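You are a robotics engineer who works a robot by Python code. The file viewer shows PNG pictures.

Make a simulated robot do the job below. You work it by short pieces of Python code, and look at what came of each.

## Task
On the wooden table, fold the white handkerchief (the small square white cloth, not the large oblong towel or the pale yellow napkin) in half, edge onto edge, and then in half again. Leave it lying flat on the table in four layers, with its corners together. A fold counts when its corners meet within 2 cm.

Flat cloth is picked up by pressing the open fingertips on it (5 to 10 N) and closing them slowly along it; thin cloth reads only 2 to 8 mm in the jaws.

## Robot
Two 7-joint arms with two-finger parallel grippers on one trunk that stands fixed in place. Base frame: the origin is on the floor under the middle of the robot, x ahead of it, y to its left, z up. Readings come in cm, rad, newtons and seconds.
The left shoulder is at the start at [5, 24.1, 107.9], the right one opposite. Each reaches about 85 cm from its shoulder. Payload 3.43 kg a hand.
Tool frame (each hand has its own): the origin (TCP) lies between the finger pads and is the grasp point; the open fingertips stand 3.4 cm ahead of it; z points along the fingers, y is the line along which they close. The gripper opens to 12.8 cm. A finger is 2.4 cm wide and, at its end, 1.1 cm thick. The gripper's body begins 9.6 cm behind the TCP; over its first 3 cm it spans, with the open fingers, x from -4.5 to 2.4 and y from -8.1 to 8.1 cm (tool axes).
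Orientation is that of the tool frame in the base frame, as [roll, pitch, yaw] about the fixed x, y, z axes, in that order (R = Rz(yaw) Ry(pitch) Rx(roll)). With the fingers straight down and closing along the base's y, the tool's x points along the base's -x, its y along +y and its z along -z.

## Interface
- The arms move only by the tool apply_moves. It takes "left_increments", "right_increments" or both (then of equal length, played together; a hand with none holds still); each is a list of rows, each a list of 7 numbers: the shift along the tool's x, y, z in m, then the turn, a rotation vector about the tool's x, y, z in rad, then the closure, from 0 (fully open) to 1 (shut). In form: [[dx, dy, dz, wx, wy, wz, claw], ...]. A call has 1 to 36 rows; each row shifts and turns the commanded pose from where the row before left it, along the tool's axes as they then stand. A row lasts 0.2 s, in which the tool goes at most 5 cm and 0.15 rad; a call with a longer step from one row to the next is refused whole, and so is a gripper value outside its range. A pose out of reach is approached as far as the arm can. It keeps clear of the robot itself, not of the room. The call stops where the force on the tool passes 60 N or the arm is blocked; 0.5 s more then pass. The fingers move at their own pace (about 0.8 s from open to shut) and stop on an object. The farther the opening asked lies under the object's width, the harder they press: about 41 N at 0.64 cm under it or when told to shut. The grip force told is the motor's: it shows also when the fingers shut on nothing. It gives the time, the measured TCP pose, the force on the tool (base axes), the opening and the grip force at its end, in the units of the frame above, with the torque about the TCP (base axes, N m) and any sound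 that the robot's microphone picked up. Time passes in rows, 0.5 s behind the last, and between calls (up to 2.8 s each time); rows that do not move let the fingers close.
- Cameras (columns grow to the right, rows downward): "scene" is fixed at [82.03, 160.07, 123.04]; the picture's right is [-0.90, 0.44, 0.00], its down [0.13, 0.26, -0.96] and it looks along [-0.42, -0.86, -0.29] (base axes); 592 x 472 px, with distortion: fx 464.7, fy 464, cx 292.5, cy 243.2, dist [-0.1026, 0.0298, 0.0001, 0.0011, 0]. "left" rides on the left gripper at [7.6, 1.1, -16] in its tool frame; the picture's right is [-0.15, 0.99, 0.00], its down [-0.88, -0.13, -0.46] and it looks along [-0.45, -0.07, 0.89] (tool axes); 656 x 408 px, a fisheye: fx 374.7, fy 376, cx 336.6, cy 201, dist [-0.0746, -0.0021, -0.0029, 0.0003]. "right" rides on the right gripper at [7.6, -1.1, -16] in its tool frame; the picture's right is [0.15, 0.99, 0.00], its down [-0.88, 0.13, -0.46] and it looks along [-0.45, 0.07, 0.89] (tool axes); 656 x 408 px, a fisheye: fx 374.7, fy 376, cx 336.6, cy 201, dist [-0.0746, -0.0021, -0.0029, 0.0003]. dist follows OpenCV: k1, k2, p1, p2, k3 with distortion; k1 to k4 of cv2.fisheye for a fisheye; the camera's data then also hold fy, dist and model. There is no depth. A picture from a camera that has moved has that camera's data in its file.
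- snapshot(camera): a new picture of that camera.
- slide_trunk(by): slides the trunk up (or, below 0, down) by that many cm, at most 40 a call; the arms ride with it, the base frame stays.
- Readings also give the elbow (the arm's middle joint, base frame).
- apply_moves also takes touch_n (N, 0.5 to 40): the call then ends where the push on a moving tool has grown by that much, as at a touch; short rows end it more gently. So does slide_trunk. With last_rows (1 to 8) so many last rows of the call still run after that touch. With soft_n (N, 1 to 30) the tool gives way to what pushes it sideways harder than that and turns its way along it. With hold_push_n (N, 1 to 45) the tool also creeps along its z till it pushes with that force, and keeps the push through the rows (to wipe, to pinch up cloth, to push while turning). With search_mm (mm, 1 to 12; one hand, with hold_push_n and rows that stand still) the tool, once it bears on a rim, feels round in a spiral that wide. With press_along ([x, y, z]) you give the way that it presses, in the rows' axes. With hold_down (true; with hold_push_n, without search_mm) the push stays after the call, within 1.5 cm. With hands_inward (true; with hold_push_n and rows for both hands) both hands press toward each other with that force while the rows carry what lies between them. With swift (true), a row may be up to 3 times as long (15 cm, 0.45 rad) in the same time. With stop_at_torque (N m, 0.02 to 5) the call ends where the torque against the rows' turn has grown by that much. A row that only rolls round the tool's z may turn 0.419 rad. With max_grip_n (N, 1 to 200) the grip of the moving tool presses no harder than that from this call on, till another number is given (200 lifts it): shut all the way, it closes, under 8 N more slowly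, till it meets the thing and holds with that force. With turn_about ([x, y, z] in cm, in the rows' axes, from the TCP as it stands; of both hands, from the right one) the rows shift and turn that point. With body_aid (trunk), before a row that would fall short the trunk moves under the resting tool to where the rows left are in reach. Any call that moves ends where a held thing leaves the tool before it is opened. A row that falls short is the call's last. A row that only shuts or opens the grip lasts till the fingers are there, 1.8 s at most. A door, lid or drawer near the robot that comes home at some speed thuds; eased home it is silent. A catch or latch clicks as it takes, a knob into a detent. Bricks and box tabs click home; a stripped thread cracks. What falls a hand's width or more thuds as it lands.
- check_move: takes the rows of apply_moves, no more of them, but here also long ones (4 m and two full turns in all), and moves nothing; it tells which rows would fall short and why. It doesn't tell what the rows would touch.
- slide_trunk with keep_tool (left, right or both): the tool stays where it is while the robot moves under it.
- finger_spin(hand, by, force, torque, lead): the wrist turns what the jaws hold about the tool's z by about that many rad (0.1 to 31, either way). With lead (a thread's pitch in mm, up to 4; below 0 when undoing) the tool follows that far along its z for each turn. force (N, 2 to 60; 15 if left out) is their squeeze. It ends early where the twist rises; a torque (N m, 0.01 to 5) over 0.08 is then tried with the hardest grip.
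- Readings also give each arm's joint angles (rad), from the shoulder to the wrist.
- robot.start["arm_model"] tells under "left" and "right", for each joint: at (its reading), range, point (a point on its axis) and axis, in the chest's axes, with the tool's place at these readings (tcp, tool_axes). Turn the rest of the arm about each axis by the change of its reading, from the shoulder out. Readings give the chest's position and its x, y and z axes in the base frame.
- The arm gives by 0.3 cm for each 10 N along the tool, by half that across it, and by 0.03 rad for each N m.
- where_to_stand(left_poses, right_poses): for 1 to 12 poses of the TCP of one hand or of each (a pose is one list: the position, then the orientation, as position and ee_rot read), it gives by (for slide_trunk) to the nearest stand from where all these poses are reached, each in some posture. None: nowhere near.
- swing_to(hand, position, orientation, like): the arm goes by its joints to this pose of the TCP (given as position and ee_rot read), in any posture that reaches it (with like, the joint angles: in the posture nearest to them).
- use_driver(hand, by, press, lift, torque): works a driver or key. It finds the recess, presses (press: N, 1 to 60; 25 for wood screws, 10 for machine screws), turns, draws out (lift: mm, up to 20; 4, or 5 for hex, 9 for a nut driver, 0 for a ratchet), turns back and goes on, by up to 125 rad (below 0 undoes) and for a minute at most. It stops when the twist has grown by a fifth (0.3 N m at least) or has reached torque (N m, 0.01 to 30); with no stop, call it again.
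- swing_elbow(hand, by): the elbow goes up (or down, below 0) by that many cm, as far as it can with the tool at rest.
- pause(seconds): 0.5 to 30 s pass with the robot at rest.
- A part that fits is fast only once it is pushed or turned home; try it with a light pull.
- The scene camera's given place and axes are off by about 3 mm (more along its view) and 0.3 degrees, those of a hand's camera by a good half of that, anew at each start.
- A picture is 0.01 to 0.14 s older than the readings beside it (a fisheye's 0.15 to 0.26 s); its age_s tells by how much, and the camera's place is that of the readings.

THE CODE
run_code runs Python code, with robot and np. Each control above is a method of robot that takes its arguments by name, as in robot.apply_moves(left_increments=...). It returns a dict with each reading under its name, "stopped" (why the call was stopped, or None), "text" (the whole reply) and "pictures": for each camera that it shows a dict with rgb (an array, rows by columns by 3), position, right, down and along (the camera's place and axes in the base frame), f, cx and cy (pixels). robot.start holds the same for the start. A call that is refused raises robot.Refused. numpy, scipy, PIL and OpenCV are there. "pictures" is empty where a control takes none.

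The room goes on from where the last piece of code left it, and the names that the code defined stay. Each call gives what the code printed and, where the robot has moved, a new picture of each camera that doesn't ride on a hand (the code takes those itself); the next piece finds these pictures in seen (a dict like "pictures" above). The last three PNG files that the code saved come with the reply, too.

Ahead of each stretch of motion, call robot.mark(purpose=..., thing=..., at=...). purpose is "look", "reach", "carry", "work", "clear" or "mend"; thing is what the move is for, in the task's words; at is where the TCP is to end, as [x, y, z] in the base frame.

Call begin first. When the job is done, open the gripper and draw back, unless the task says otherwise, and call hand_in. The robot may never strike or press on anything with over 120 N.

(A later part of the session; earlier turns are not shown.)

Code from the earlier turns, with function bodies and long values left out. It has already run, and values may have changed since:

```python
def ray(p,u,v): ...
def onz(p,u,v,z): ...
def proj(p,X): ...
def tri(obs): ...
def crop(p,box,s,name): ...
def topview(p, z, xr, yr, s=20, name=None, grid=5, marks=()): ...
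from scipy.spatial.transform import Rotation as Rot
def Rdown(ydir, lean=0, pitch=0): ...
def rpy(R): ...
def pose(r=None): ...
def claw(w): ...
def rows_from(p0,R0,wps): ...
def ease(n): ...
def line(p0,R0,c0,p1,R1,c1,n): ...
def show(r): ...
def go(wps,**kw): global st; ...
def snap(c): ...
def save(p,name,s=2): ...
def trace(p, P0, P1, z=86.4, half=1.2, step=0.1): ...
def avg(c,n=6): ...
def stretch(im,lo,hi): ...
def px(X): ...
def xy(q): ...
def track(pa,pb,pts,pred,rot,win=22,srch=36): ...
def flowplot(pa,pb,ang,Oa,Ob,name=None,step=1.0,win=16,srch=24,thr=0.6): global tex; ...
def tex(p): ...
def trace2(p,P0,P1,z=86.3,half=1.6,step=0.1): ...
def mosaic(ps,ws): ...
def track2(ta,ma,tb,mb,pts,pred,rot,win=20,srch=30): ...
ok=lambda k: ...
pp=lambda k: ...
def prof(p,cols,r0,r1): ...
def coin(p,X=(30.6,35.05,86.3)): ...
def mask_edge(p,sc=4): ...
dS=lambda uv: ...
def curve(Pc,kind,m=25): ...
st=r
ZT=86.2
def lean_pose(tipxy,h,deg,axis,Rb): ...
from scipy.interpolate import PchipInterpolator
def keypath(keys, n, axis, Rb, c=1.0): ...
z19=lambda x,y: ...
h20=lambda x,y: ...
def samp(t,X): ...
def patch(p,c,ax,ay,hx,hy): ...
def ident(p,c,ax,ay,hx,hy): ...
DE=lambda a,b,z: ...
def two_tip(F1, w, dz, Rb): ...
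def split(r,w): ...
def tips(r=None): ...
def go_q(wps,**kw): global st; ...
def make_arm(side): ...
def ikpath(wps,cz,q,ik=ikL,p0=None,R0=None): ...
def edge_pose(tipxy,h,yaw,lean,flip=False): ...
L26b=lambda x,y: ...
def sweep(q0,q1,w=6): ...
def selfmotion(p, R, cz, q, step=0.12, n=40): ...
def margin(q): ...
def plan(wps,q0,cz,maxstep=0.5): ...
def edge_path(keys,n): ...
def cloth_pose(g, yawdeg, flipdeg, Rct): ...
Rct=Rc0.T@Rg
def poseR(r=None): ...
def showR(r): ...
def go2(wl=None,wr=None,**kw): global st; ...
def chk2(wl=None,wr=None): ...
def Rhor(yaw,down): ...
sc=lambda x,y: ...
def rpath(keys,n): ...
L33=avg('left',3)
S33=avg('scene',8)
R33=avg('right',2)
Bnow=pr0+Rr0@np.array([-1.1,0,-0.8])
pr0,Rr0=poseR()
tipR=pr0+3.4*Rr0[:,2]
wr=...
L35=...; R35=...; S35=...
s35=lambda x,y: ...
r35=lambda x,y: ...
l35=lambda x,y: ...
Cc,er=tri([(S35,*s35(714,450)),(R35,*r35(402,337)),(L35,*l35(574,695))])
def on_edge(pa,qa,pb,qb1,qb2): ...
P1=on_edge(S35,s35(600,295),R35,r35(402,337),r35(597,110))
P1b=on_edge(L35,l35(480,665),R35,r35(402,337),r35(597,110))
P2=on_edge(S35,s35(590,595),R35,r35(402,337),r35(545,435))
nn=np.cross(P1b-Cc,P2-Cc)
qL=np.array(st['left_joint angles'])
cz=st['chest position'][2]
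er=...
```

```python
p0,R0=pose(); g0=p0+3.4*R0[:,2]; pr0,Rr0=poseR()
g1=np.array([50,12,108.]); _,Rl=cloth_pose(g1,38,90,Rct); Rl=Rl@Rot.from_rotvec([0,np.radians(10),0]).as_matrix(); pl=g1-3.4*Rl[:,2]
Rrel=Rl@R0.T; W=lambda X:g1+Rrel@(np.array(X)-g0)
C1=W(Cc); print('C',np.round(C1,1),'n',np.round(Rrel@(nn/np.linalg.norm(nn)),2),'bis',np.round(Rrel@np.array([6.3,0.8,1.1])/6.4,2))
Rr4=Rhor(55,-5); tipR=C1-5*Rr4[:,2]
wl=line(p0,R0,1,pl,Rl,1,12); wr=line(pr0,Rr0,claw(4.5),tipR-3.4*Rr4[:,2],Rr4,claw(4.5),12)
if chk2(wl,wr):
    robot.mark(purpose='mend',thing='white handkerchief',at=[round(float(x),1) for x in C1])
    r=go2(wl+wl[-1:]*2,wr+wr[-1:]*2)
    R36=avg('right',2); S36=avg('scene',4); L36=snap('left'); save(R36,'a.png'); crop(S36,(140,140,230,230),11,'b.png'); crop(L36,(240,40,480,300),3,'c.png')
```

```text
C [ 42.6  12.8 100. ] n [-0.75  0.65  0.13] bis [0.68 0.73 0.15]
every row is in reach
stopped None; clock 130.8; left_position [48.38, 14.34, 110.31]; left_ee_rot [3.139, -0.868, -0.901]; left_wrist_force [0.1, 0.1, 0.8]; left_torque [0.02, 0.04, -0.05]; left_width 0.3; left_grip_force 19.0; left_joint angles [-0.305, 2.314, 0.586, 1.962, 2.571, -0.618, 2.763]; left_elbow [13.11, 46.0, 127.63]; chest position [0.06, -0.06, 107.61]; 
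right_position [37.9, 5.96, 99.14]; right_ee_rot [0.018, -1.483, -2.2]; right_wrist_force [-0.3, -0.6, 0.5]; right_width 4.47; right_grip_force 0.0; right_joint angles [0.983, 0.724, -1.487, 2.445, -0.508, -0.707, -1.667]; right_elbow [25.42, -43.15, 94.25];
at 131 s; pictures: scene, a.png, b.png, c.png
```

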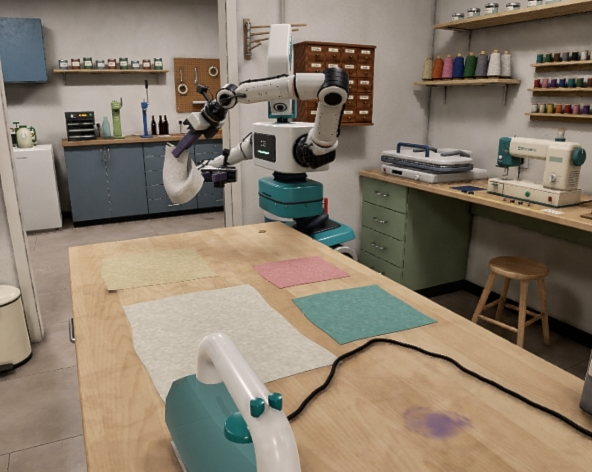

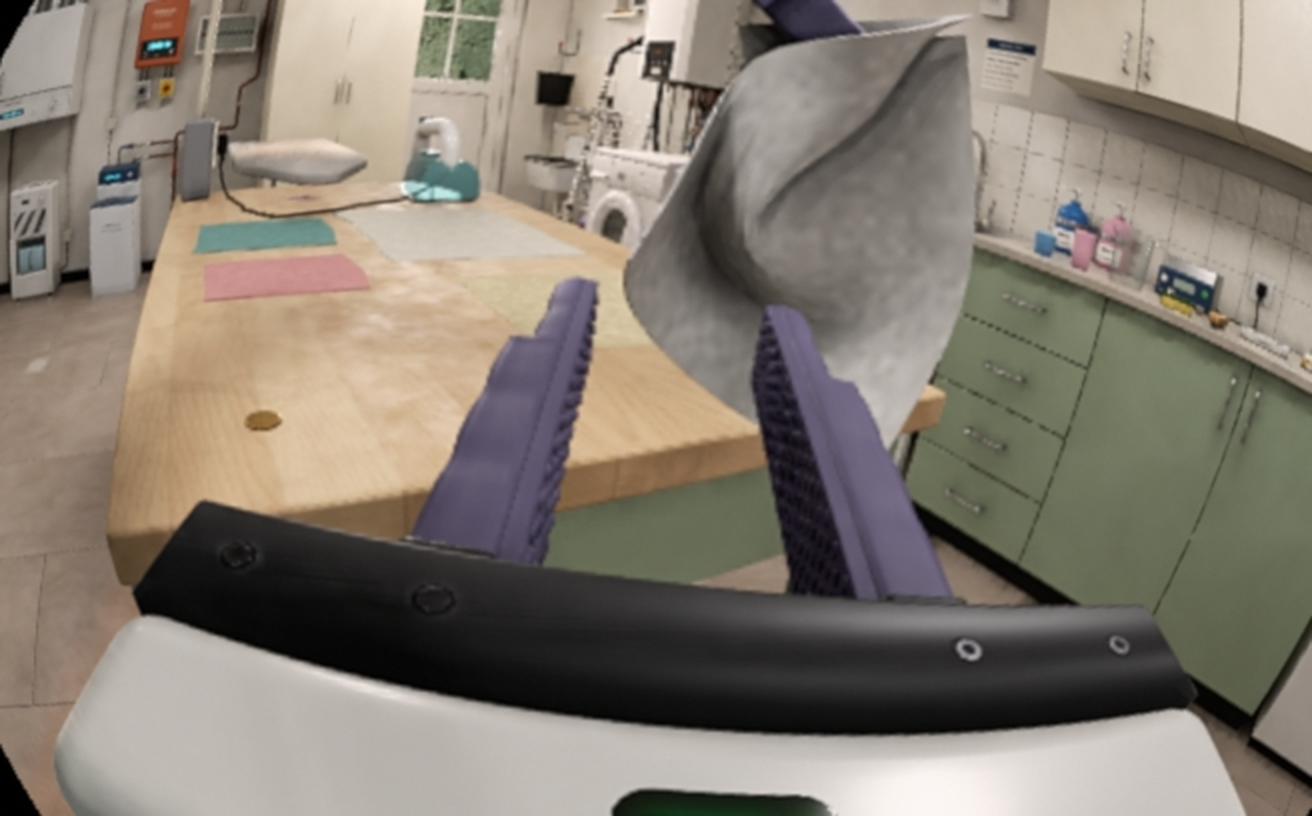

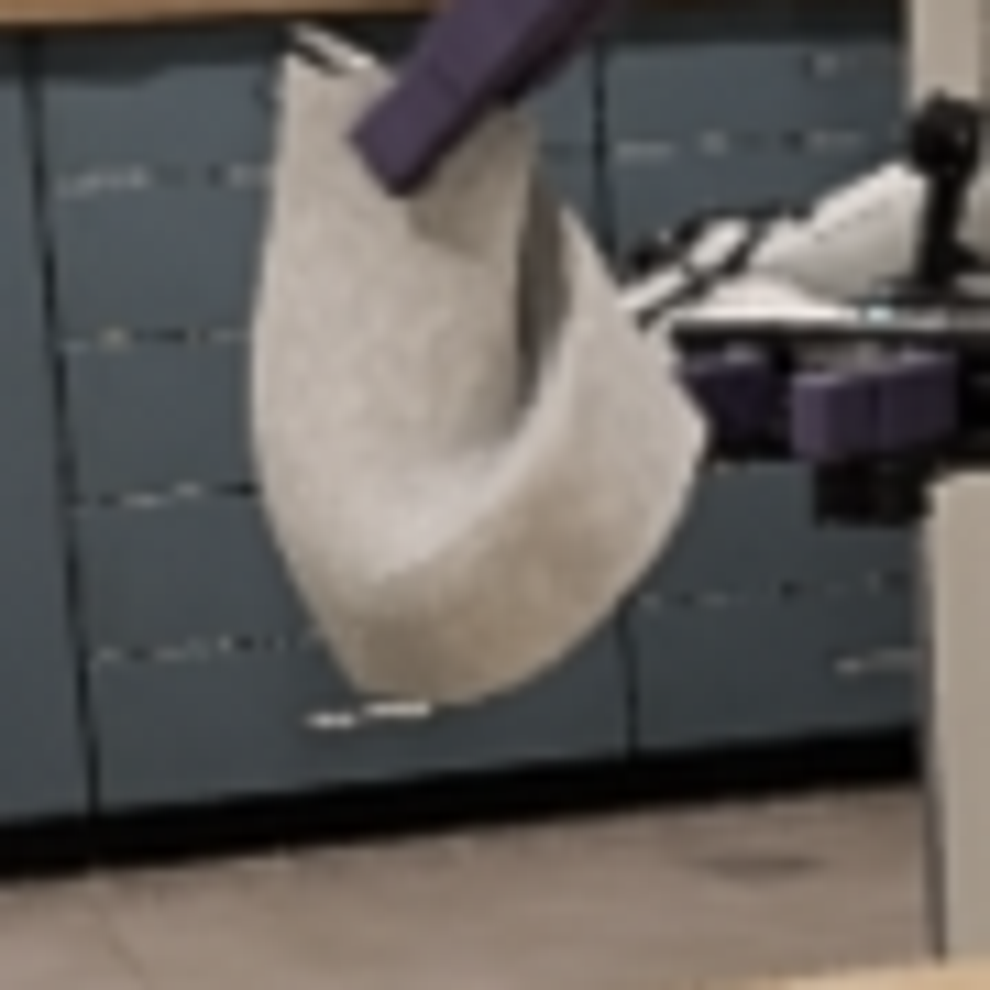

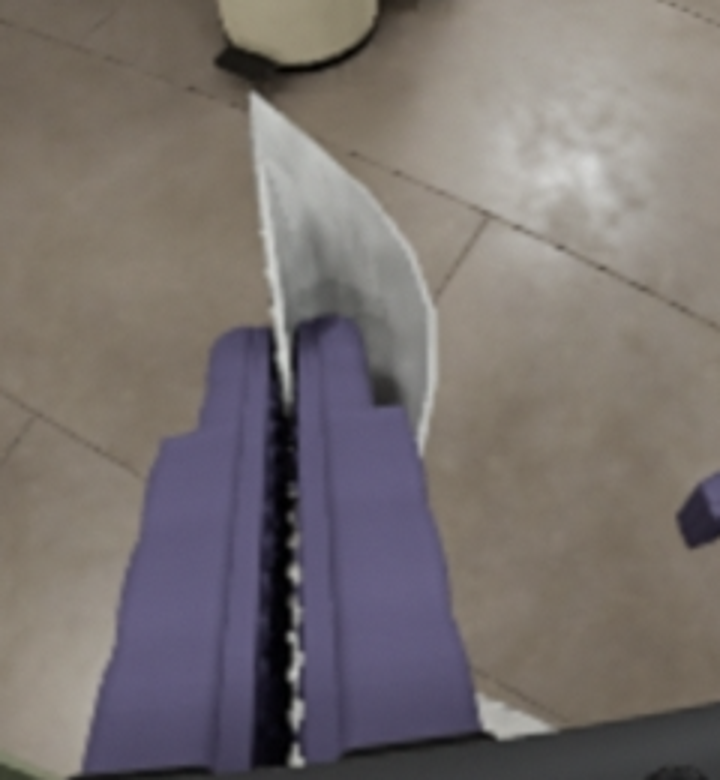

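```python
s36=lambda x,y:(140+(x+.5)/11-.5,140+(y+.5)/11-.5)
Cc,er=tri([(S36,*s36(708,432)),(R36,*h20(624,278))]); print('C',np.round(Cc,1),er)
P1=on_edge(S36,s36(625,300),R36,h20(624,272),h20(715,110)); P2=on_edge(S36,s36(620,600),R36,h20(630,305),h20(755,420))
print(np.round(P1,1),np.round(P2,1))
nn=np.cross(P1-Cc,P2-Cc); nn/=np.linalg.norm(nn); bis=(P1-Cc)/np.linalg.norm(P1-Cc)+(P2-Cc)/np.linalg.norm(P2-Cc); bis/=np.linalg.norm(bis); print('n',np.round(nn,2),'bis',np.round(bis,2))
print('D',tri([(S36,*s36(293,25)),(R36,*h20(972,17))]),'A',tri([(S36,*s36(288,55)),(R36,*h20(965,36))]))
crop(R36,(290,0,500,230),4,'a.png')
```

```text
C [ 41.5  13.5 100. ] [0.42, 0.42]
[ 44.5  15.1 104.5] [45.9 18.3 96.4]
n [-0.65  0.74  0.17] bis [0.76 0.62 0.21]
D (array([ 52.39936927,   9.23206461, 112.1305022 ]), [0.15, 0.15]) A (array([ 52.66819263,   9.62213429, 111.31288835]), [0.15, 0.15])
at 131 s; pictures: a.png
```

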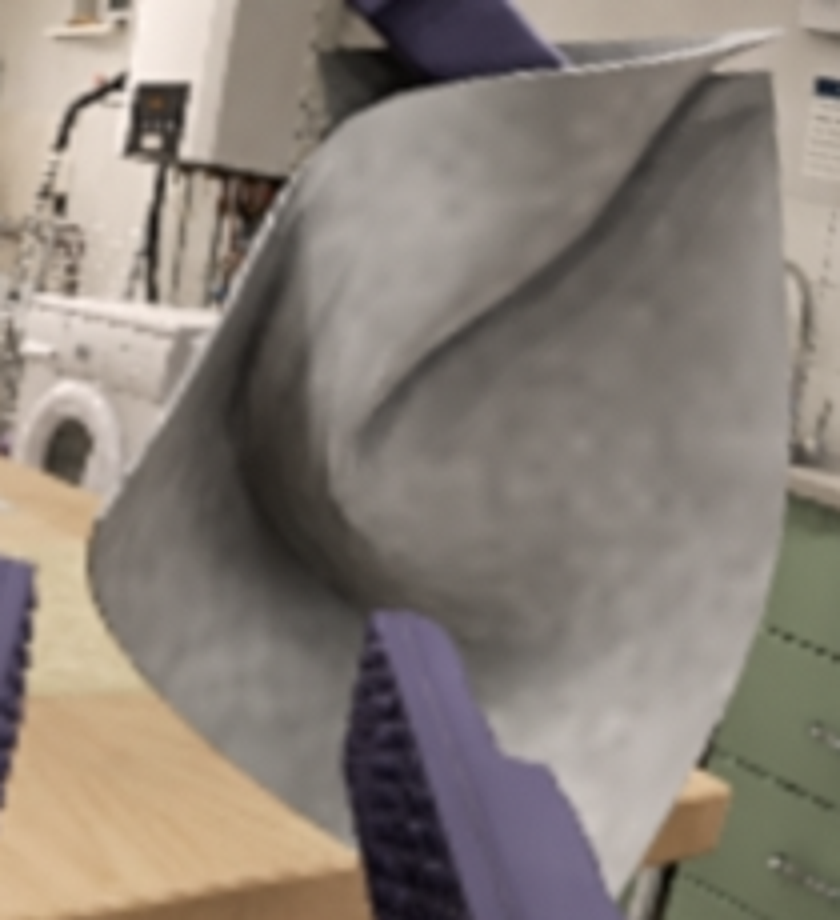

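```python
pr0,Rr0=poseR(); tipR=pr0+3.4*Rr0[:,2]
wr=rpath([(0,*tipR,55,-5,claw(4.5)),(0.45,40.2,12.2,99.8,49,-7,claw(5)),(1,43.5,15.4,100.5,46,-8,claw(4.2))],8)
pe,Re,_=wr[-1]; wr+=[(pe,Re,claw(w)) for w in (2.8,1.4)]+[(pe,Re,1.0)]*2
if chk2(None,wr):
    r=go2(None,wr)
    R37=snap('right'); S37=avg('scene',3); save(R37,'a.png'); crop(S37,(140,140,230,230),11,'b.png')
```

```text
every row is in reach
stopped None; clock 136.8; left_position [48.37, 14.35, 110.28]; left_ee_rot [3.14, -0.865, -0.901]; left_wrist_force [-0.7, -0.7, -0.4]; left_torque [-0.01, 0.02, -0.01]; left_width 0.3; left_grip_force 19.2; left_joint angles [-0.307, 2.313, 0.586, 1.962, 2.571, -0.618, 2.761]; left_elbow [13.1, 46.27, 128.07]; chest position [0.07, -0.05, 107.61]; 
right_position [41.15, 13.05, 100.1]; right_ee_rot [-0.037, -1.43, -2.298]; right_wrist_force [-0.3, 0.0, 1.2]; right_width 0.19; right_grip_force 16.4; right_joint angles [0.958, 0.353, -1.475, 2.232, -0.548, -0.962, -1.758]; right_elbow [29.67, -33.07, 90.44];
at 137 s; pictures: scene, a.png, b.png
```

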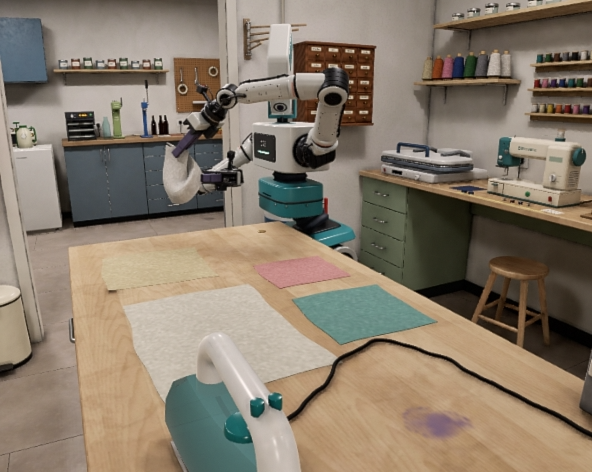

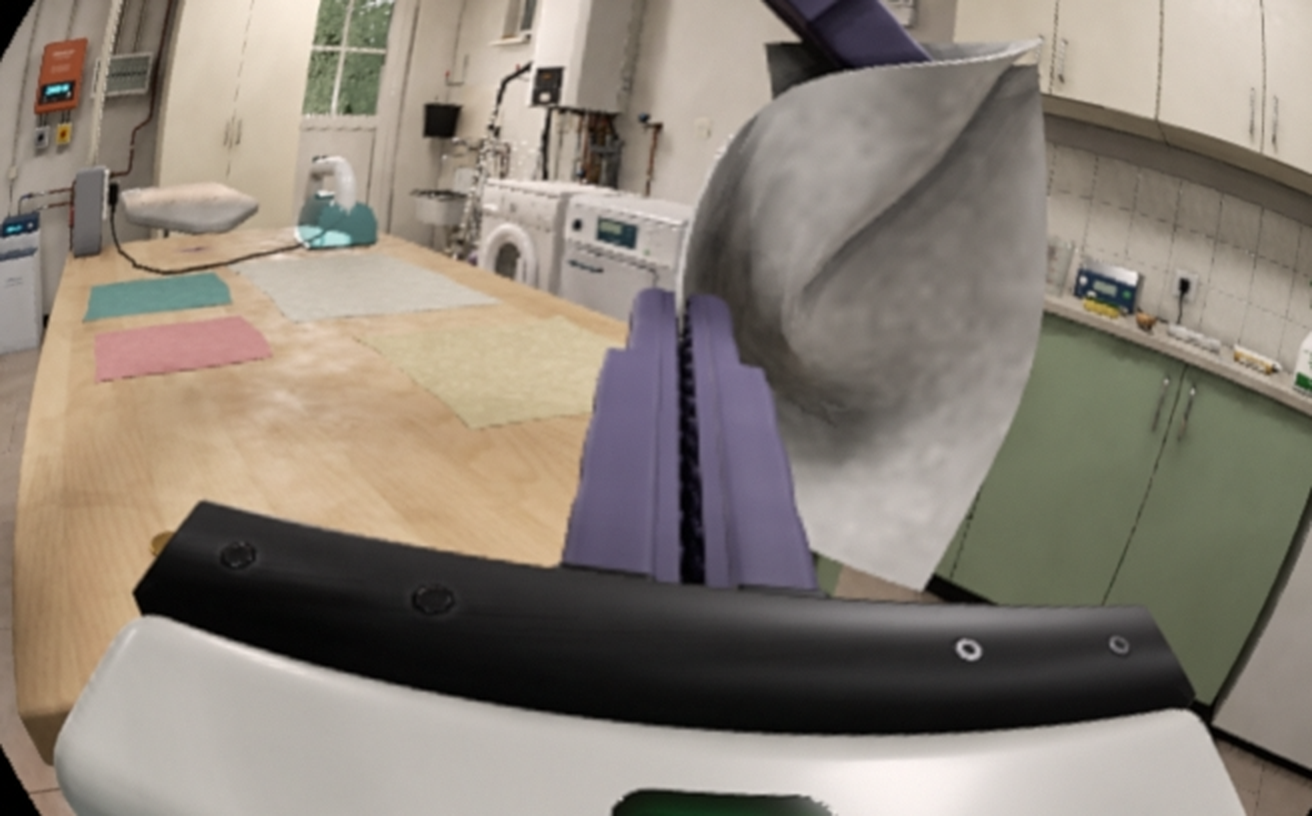

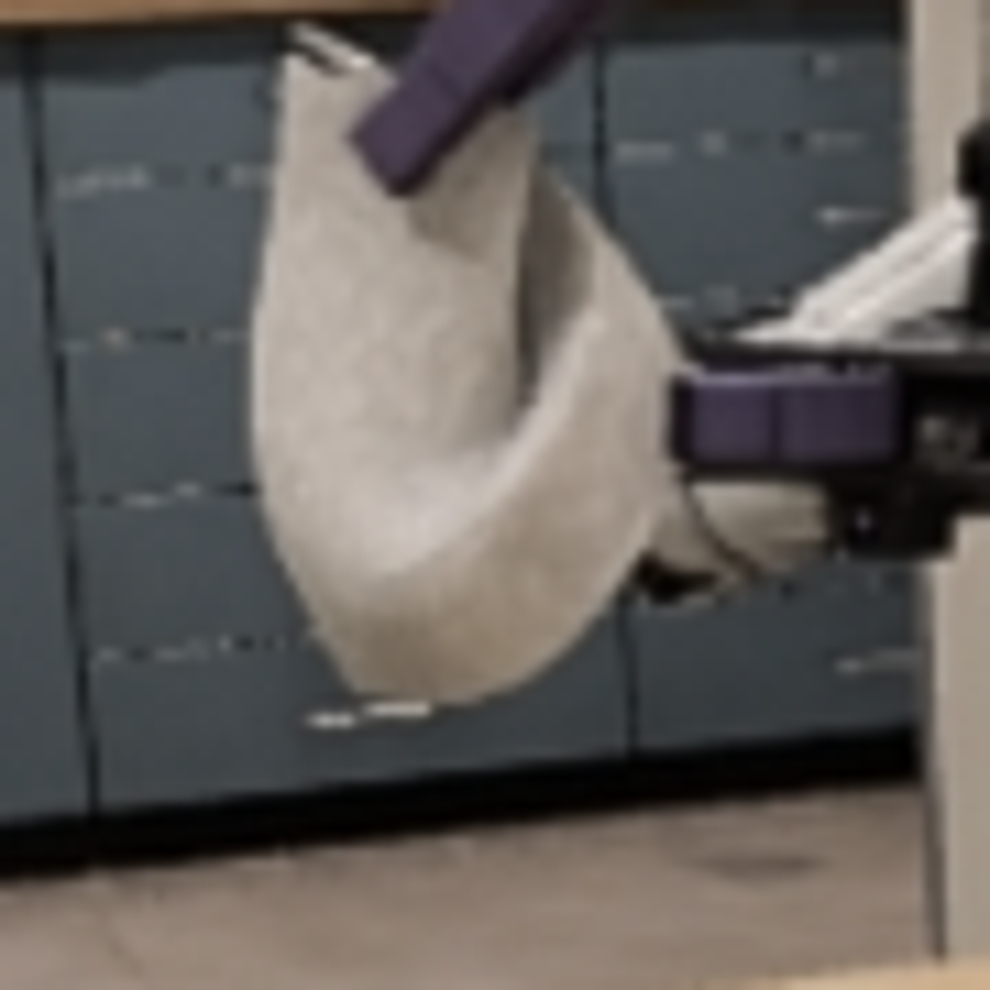

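```python
Rc=pose()[1]@Rct.T; a_,b_,n_=Rc.T; Dw=np.array([52.4,9.2,112.1]); print(np.round(Rc.T,2))
pr0,Rr0=poseR(); tipR=pr0+3.4*Rr0[:,2]
def key(t,aa,bb,nn_,yaw,dn):
    Cw=Dw+aa*a_+bb*b_-nn_*n_; return (t,*(Cw+2.5*Rhor(yaw,dn)[:,2]),yaw,dn,1)
keys=[(0,*tipR,46,-8,1),key(0.28,12.6,8.8,9,50,-12),key(0.62,16.5,4.5,7.5,72,-20),key(1,18.7,0.8,2.5,100,-24)]
print(np.round(keys,1))
wr=rpath(keys,18)
if chk2(None,wr):
    r=go2(None,wr,touch_n=4)
    R38=snap('right'); S38=avg('scene',3); L38=snap('left'); save(R38,'a.png'); crop(S38,(130,135,230,235),10,'b.png'); crop(L38,(240,40,480,300),3,'c.png')
```

```text
[[ 0.11 -0.14 -0.98]
 [-0.61  0.77 -0.18]
 [ 0.78  0.62 -0.  ]]
[[  0.   43.5  15.5 100.6  46.   -8.    1. ]
 [  0.3  42.9  10.5  98.7  50.  -12.    1. ]
 [  0.6  46.3   8.   95.9  72.  -20.    1. ]
 [  1.   51.6   7.9  94.6 100.  -24.    1. ]]
every row is in reach
stopped None; clock 145.0; left_position [48.36, 14.34, 110.26]; left_ee_rot [3.14, -0.865, -0.901]; left_wrist_force [0.6, 0.4, -0.4]; left_torque [0.0, 0.01, -0.02]; left_width 0.3; left_grip_force 18.9; left_joint angles [-0.307, 2.313, 0.585, 1.965, 2.569, -0.613, 2.761]; left_elbow [13.1, 46.24, 127.87]; chest position [0.03, -0.07, 107.69]; 
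right_position [52.21, 4.8, 93.19]; right_ee_rot [0.01, -1.158, -1.405]; right_wrist_force [0.2, -0.3, -0.9]; right_width 0.19; right_grip_force 16.6; right_joint angles [1.257, 0.288, -1.871, 0.897, -2.548, -1.384, 0.916]; right_elbow [33.49, -30.88, 97.59];
at 145 s; pictures: scene, a.png, b.png, c.png
```

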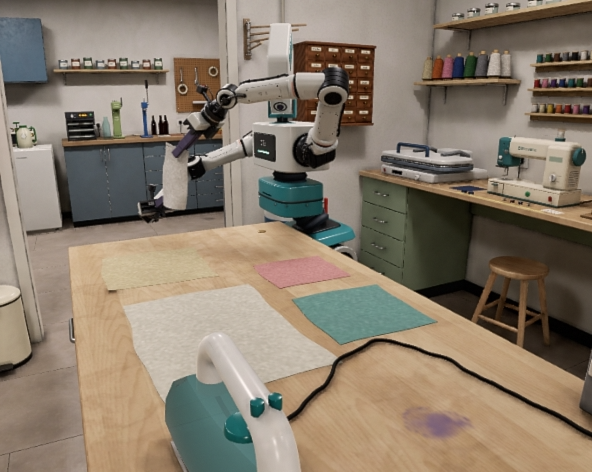

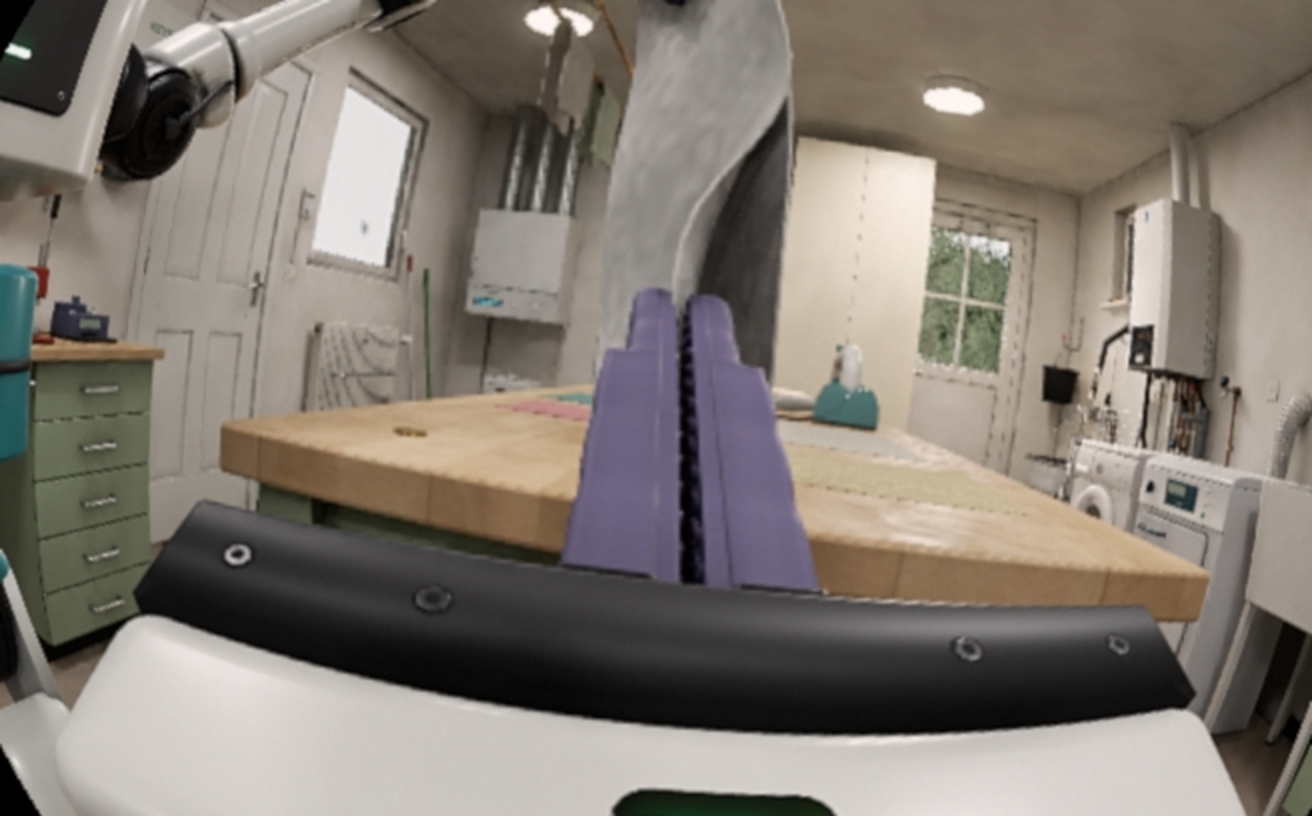

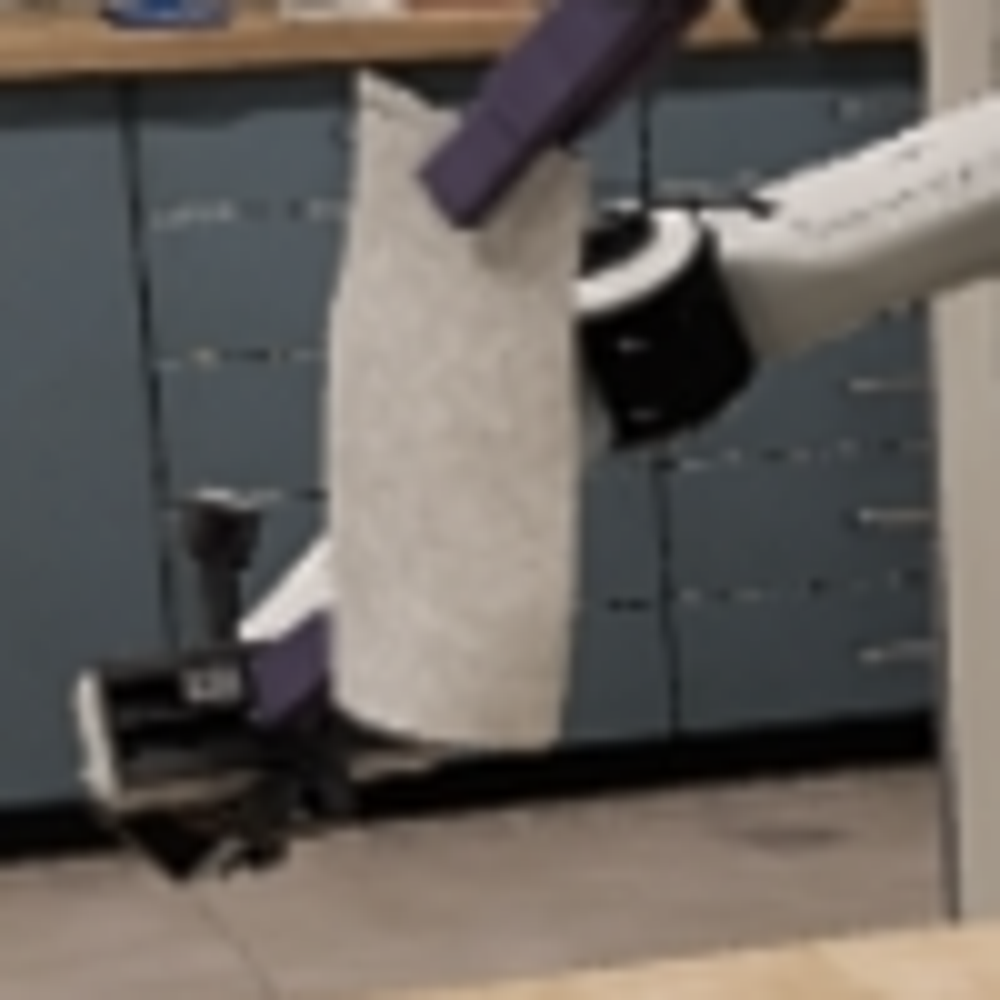

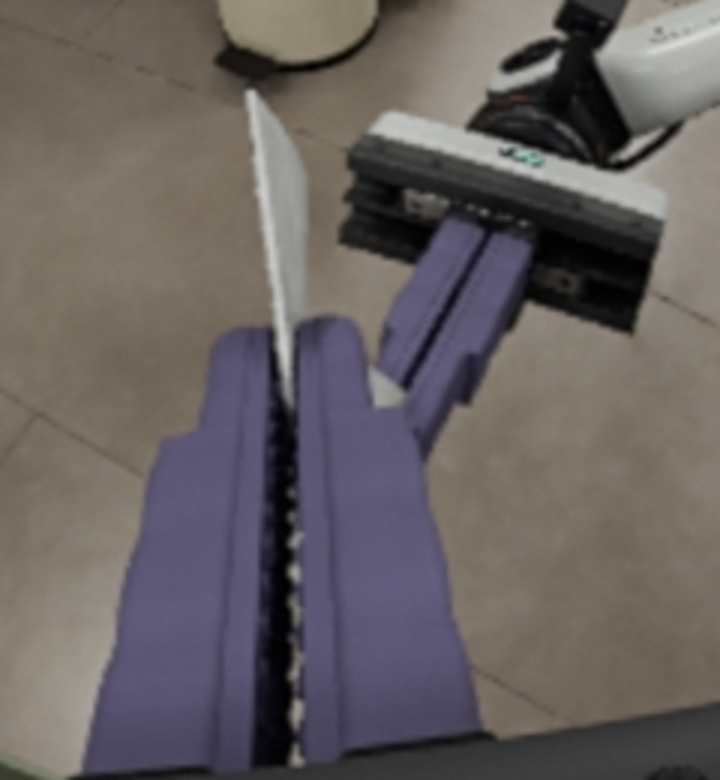

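```python
pr0,Rr0=poseR(); tipR=pr0+3.4*Rr0[:,2]; zb=Rr0[:,2]
wr=rpath([(0,*tipR,100,-24,1),(0.22,*(tipR-0.2*zb),100,-24,claw(1.6)),(0.55,*(tipR-4.5*zb),99,-22,claw(1.6)),(1,49,-4,94,90,-8,claw(3))],12)
if chk2(None,wr):
    robot.mark(purpose='clear',thing='white handkerchief',at=[round(float(x),1) for x in wr[-1][0]])
    r=go2(None,wr+wr[-1:]*2)
    R39=avg('right',2); S39=avg('scene',3); L39=snap('left'); save(R39,'a.png'); crop(S39,(130,135,230,235),10,'b.png')
```

```text
every row is in reach
stopped None; clock 147.9; left_position [48.45, 14.43, 110.33]; left_ee_rot [3.14, -0.865, -0.901]; left_wrist_force [0.3, 1.0, -0.1]; left_torque [-0.02, -0.01, -0.05]; left_width 0.3; left_grip_force 18.8; left_joint angles [-0.307, 2.313, 0.585, 1.963, 2.571, -0.616, 2.761]; left_elbow [13.35, 46.29, 128.08]; chest position [0.04, -0.03, 107.6]; 
right_position [48.58, -7.39, 93.58]; right_ee_rot [-0.018, -1.43, -1.557]; right_wrist_force [-0.2, -1.0, 0.0]; right_width 2.99; right_grip_force 0.1; right_joint angles [1.531, 0.82, -2.084, 1.503, -2.601, -1.08, 0.845]; right_elbow [27.41, -45.43, 105.75];
at 148 s; pictures: scene, a.png, b.png
```

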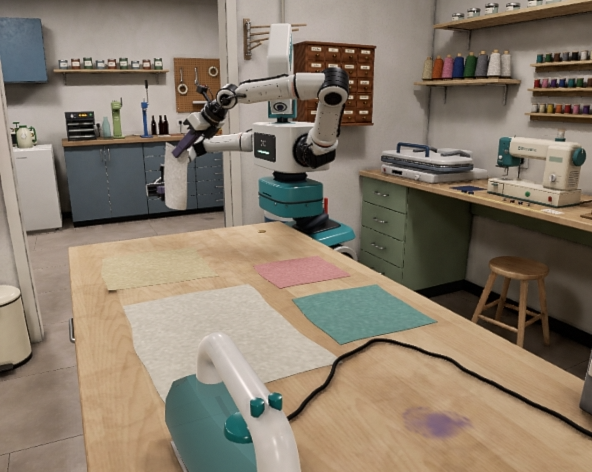

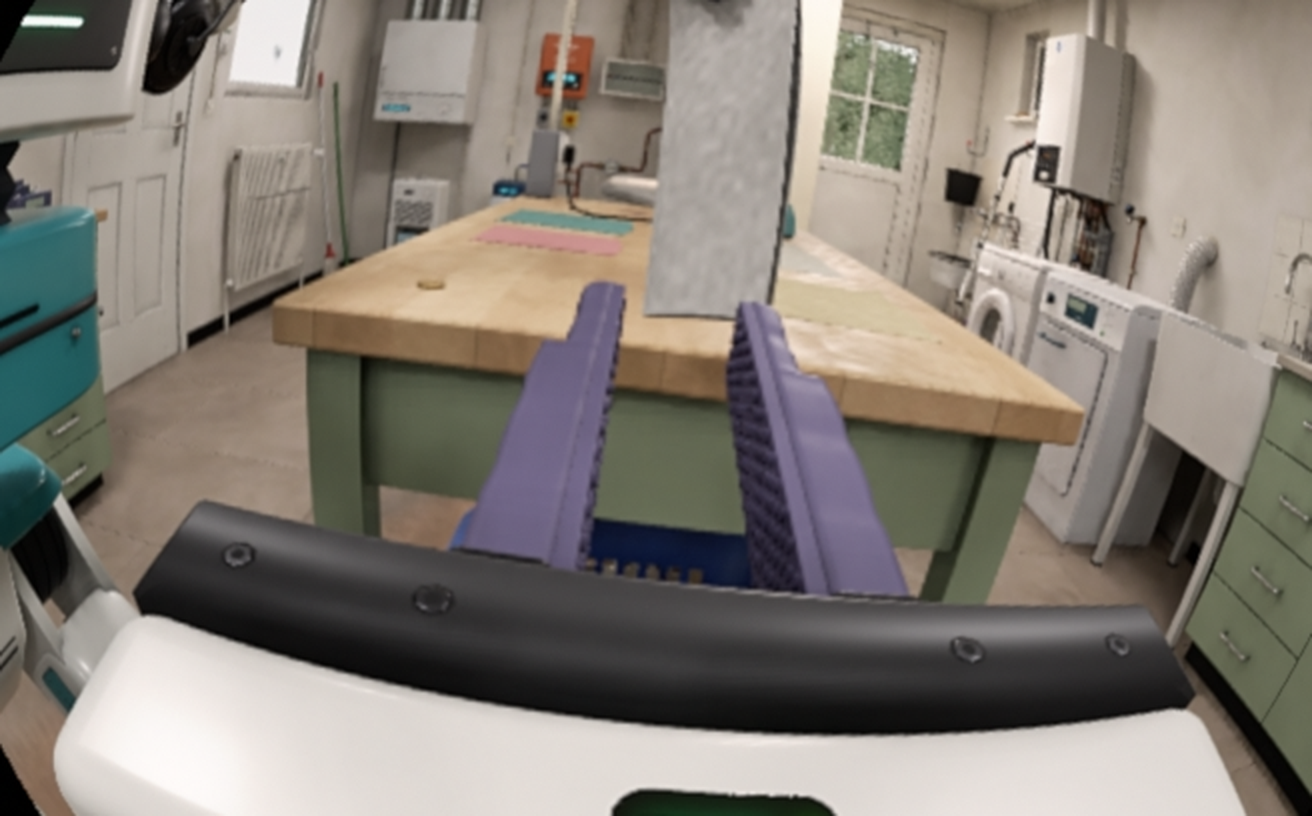

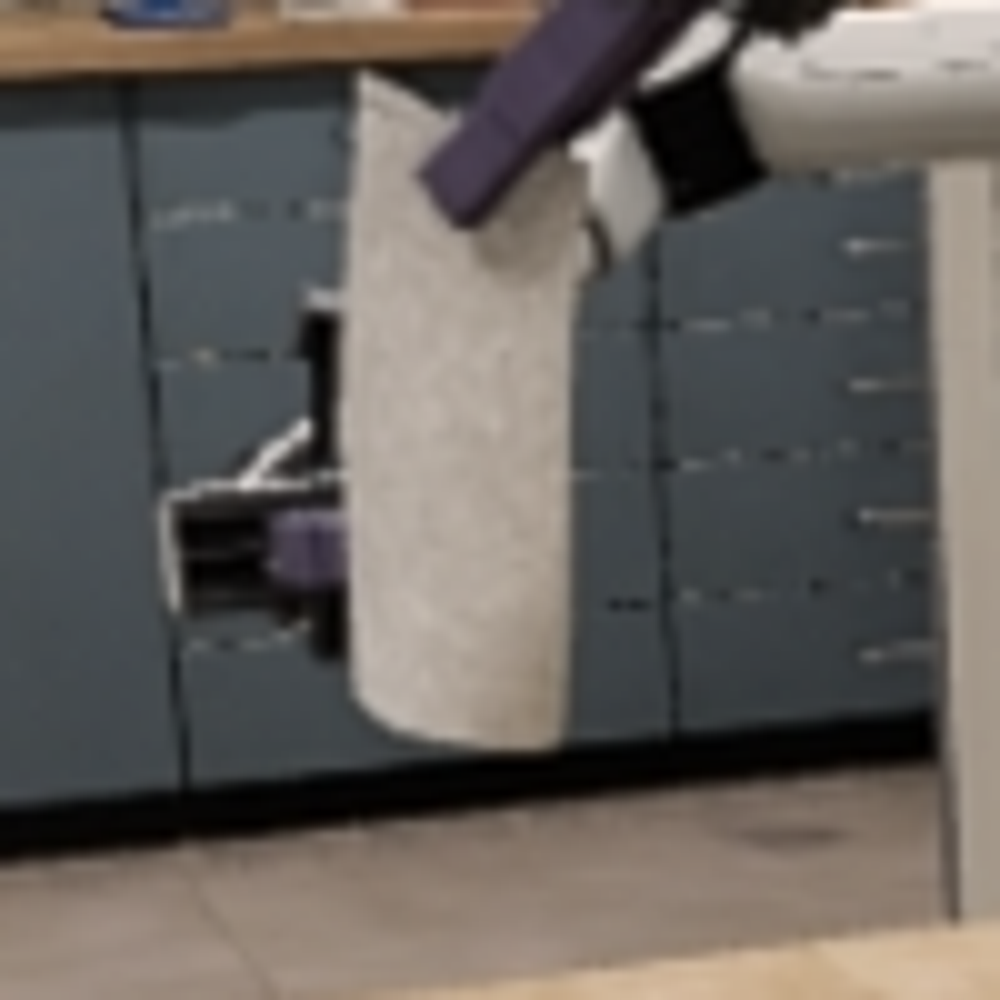

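```python
s38=lambda x,y:(130+(x+.5)/10-.5,135+(y+.5)/10-.5)
p0,R0=pose(); g0=p0+3.4*R0[:,2]; Rc=R0@Rct.T
for nm,ob in [('top open',[(R37,*h20(1040,42)),(S39,*s38(362,68))]),('top fold',[(R37,*h20(765,43)),(S39,*s38(585,152))]),('bottom fold',[(R39,*h20(644,316)),(S39,*s38(558,748))])]:
    X,er=tri(ob); print(nm,np.round(X,1),er,'abn',np.round(Rc.T@(X-g0),1))
qL=np.array(st['left_joint angles']); cz=st['chest position'][2]
def fold_pose(E,phi,sg,s,h,psi,boff=0):
    n2=np.array([np.cos(np.radians(phi)),np.sin(np.radians(phi)),0]); f_=sg*n2
    Rc_=Rot.from_euler('z',phi,degrees=True).as_matrix()@Rot.from_euler('y',90-sg*psi,degrees=True).as_matrix()
    g=np.array([E[0],E[1],ZT+h])+s*f_-2.5*Rc_[:,0]+boff*Rc_[:,1]; R=Rc_@Rct
    return g-3.4*R[:,2],R,1
res=[]
for phi in (-60,-40,-20,0,20,40):
  for sg in (1,-1):
    for ctr in [(42,36),(40,44),(34,48),(43,50)]:
        E=np.array(ctr)-sg*6*np.array([np.cos(np.radians(phi)),np.sin(np.radians(phi))])
        wps=[fold_pose(E,phi,sg,*k) for k in [(-1,17,-5),(13,4.2,-15),(9,5.7,10),(5,0.8,48)]]
        q=qL; pp,RR=p0,R0; worst=0; mgs=[]
        for w_ in wps:
            (er,mg),q=ikpath([w_],cz,q,p0=pp,R0=RR); pp,RR=w_[0],w_[1]; worst=max(worst,er); mgs.append(round(margin(q),2))
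        res.append((min(mgs) if worst<0.01 else -worst,phi,sg,ctr,mgs))
res.sort(key=lambda x:-x[0])
for x in res[:14]: print(x)
```

```text
top open [ 52.6   9.7 112.3] [0.16, 0.16] abn [-3.5 -4.4  0.3]
top fold [ 47.5  17.3 110. ] [0.15, 0.15] abn [-2.8  5.1  1. ]
bottom fold [48.1 12.8 90.7] [0.22, 0.22] abn [16.9  4.5 -1.3]
(np.float64(0.13), 20, 1, (42, 36), [np.float64(0.29), np.float64(0.18), np.float64(0.66), np.float64(0.13)])
(np.float64(0.04), 40, 1, (40, 44), [np.float64(0.42), np.float64(0.25), np.float64(0.5), np.float64(0.04)])
(np.float64(0.02), 40, 1, (34, 48), [np.float64(0.37), np.float64(0.27), np.float64(0.44), np.float64(0.02)])
(np.float64(0.01), 20, 1, (40, 44), [np.float64(0.01), np.float64(0.1), np.float64(0.44), np.float64(0.36)])
(np.float64(-0.04521188416217144), 0, 1, (42, 36), [np.float64(0.15), np.float64(0.0), np.float64(0.45), np.float64(0.45)])
(np.float64(-0.05005191186306023), 40, 1, (43, 50), [np.float64(0.38), np.float64(0.0), np.float64(0.49), np.float64(0.29)])
(np.float64(-0.052223090836676686), 40, -1, (42, 36), [np.float64(0.57), np.float64(0.04), np.float64(0.33), np.float64(0.0)])
(np.float64(-0.08791051902766907), 40, -1, (34, 48), [np.float64(0.47), np.float64(0.16), np.float64(0.49), np.float64(0.0)])
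(np.float64(-0.21407055060360372), -20, 1, (34, 48), [np.float64(0.0), np.float64(0.0), np.float64(0.16), np.float64(0.22)])
(np.float64(-0.22691858304314796), 40, -1, (40, 44), [np.float64(0.49), np.float64(0.22), np.float64(0.39), np.float64(0.0)])
(np.float64(-0.24939347554715685), -20, 1, (42, 36), [np.float64(0.0), np.float64(0.0), np.float64(0.27), np.float64(0.5)])
(np.float64(-0.281592420778925), 20, 1, (34, 48), [np.float64(0.0), np.float64(0.19), np.float64(0.21), np.float64(0.44)])
(np.float64(-0.2828959070103355), 0, 1, (40, 44), [np.float64(0.0), np.float64(0.0), np.float64(0.4), np.float64(0.45)])
(np.float64(-0.3002448684499369), 40, 1, (42, 36), [np.float64(0.38), np.float64(0.33), np.float64(0.44), np.float64(0.0)])
at 148 s; pictures: none, as the robot has not moved
```

```python
def fold_pose(E,phi,sg,s,h,psi,boff=0,c=1.0):
    n2=np.array([np.cos(np.radians(phi)),np.sin(np.radians(phi)),0]); f_=sg*n2
    Rc_=Rot.from_euler('z',phi,degrees=True).as_matrix()@Rot.from_euler('y',90-sg*psi,degrees=True).as_matrix()
    g=np.array([E[0],E[1],ZT+h])+s*f_-1.8*Rc_[:,0]+boff*Rc_[:,1]; R=Rc_@Rct
    return g-3.4*R[:,2],R,c
def fpath(keys,n,E,phi):
    K=np.array(keys,float); f=PchipInterpolator(K[:,0],K[:,1:])
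    return [fold_pose(E,phi,1,*q) for q in f(K[0,0]+(K[-1,0]-K[0,0])*ease(n))]
for phi in (20,25,30):
    E=np.array([38.3,37.5])
    w1=line(p0,R0,1,*fold_pose(E,phi,1,-0.5,17.6,0)[:2],1,11)
    w2=fpath([(0,-0.5,17.6,0),(0.14,0.3,15.3,-5),(0.32,3,13.2,-12),(0.58,7,9.8,-17),(0.82,10.5,6.5,-18),(1,13,4.5,-18)],16,E,phi)
    w3=[fold_pose(E,phi,1,*k) for k in [(11,5.7,0),(8.5,5.6,15),(7,3.5,35),(6,0.9,48)]]
    print(phi); chk2(w1+w2+w3)
    q=qL; pp,RR=p0,R0; mg_=[]
    for w_ in [w1[-1],w2[-1],w3[1],w3[-1]]:
        (er,mg),q=ikpath([w_],cz,q,p0=pp,R0=RR); pp,RR=w_[0],w_[1]; mg_.append((round(float(er),3),round(float(margin(q)),2)))
    print(mg_)
```

```text
20
every row is in reach
[(0.0, 0.29), (0.068, 0.0), (0.0, 0.68), (0.0, 0.32)]
25
every row is in reach
[(0.0, 0.27), (0.0, 0.02), (0.0, 0.67), (0.0, 0.26)]
30
every row is in reach
[(0.0, 0.22), (0.0, 0.11), (0.0, 0.64), (0.0, 0.19)]
at 148 s; pictures: scene
```

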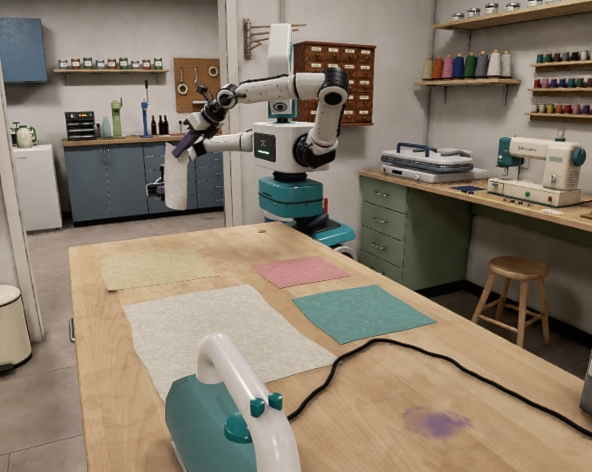

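```python
PHI=28; E=np.array([38.3,37.3])
w1=line(p0,R0,1,*fold_pose(E,PHI,1,-0.5,17.6,0)[:2],1,14)
w2=fpath([(0,-0.5,17.6,0),(0.14,0.3,15.3,-5),(0.32,3,13.2,-11),(0.58,7,9.8,-15),(0.82,10.5,6.5,-15),(1,12.8,4.7,-14)],18,E,PHI)
if chk2(w1+w2):
    robot.mark(purpose='work',thing='white handkerchief',at=[round(float(x),1) for x in w2[-1][0]])
    r=go(w1+w2)
    R40=avg('right',2); S40=avg('scene',3); L40=snap('left'); save(L40,'a.png'); crop(S40,(150,170,290,270),8,'b.png'); crop(R40,(230,70,430,180),6,'c.png')
```

```text
every row is in reach
stopped None; clock 154.7; left_position [49.66, 45.68, 95.27]; left_ee_rot [2.828, -0.658, -0.885]; left_wrist_force [-0.1, 0.7, -0.8]; left_torque [0.03, -0.01, -0.03]; left_width 0.3; left_grip_force 19.5; left_joint angles [-0.908, 2.061, 0.604, 0.977, 2.738, -1.531, 1.81]; left_elbow [18.35, 50.99, 115.9]; chest position [0.04, -0.03, 107.39];
at 155 s; pictures: scene, a.png, b.png, c.png
```

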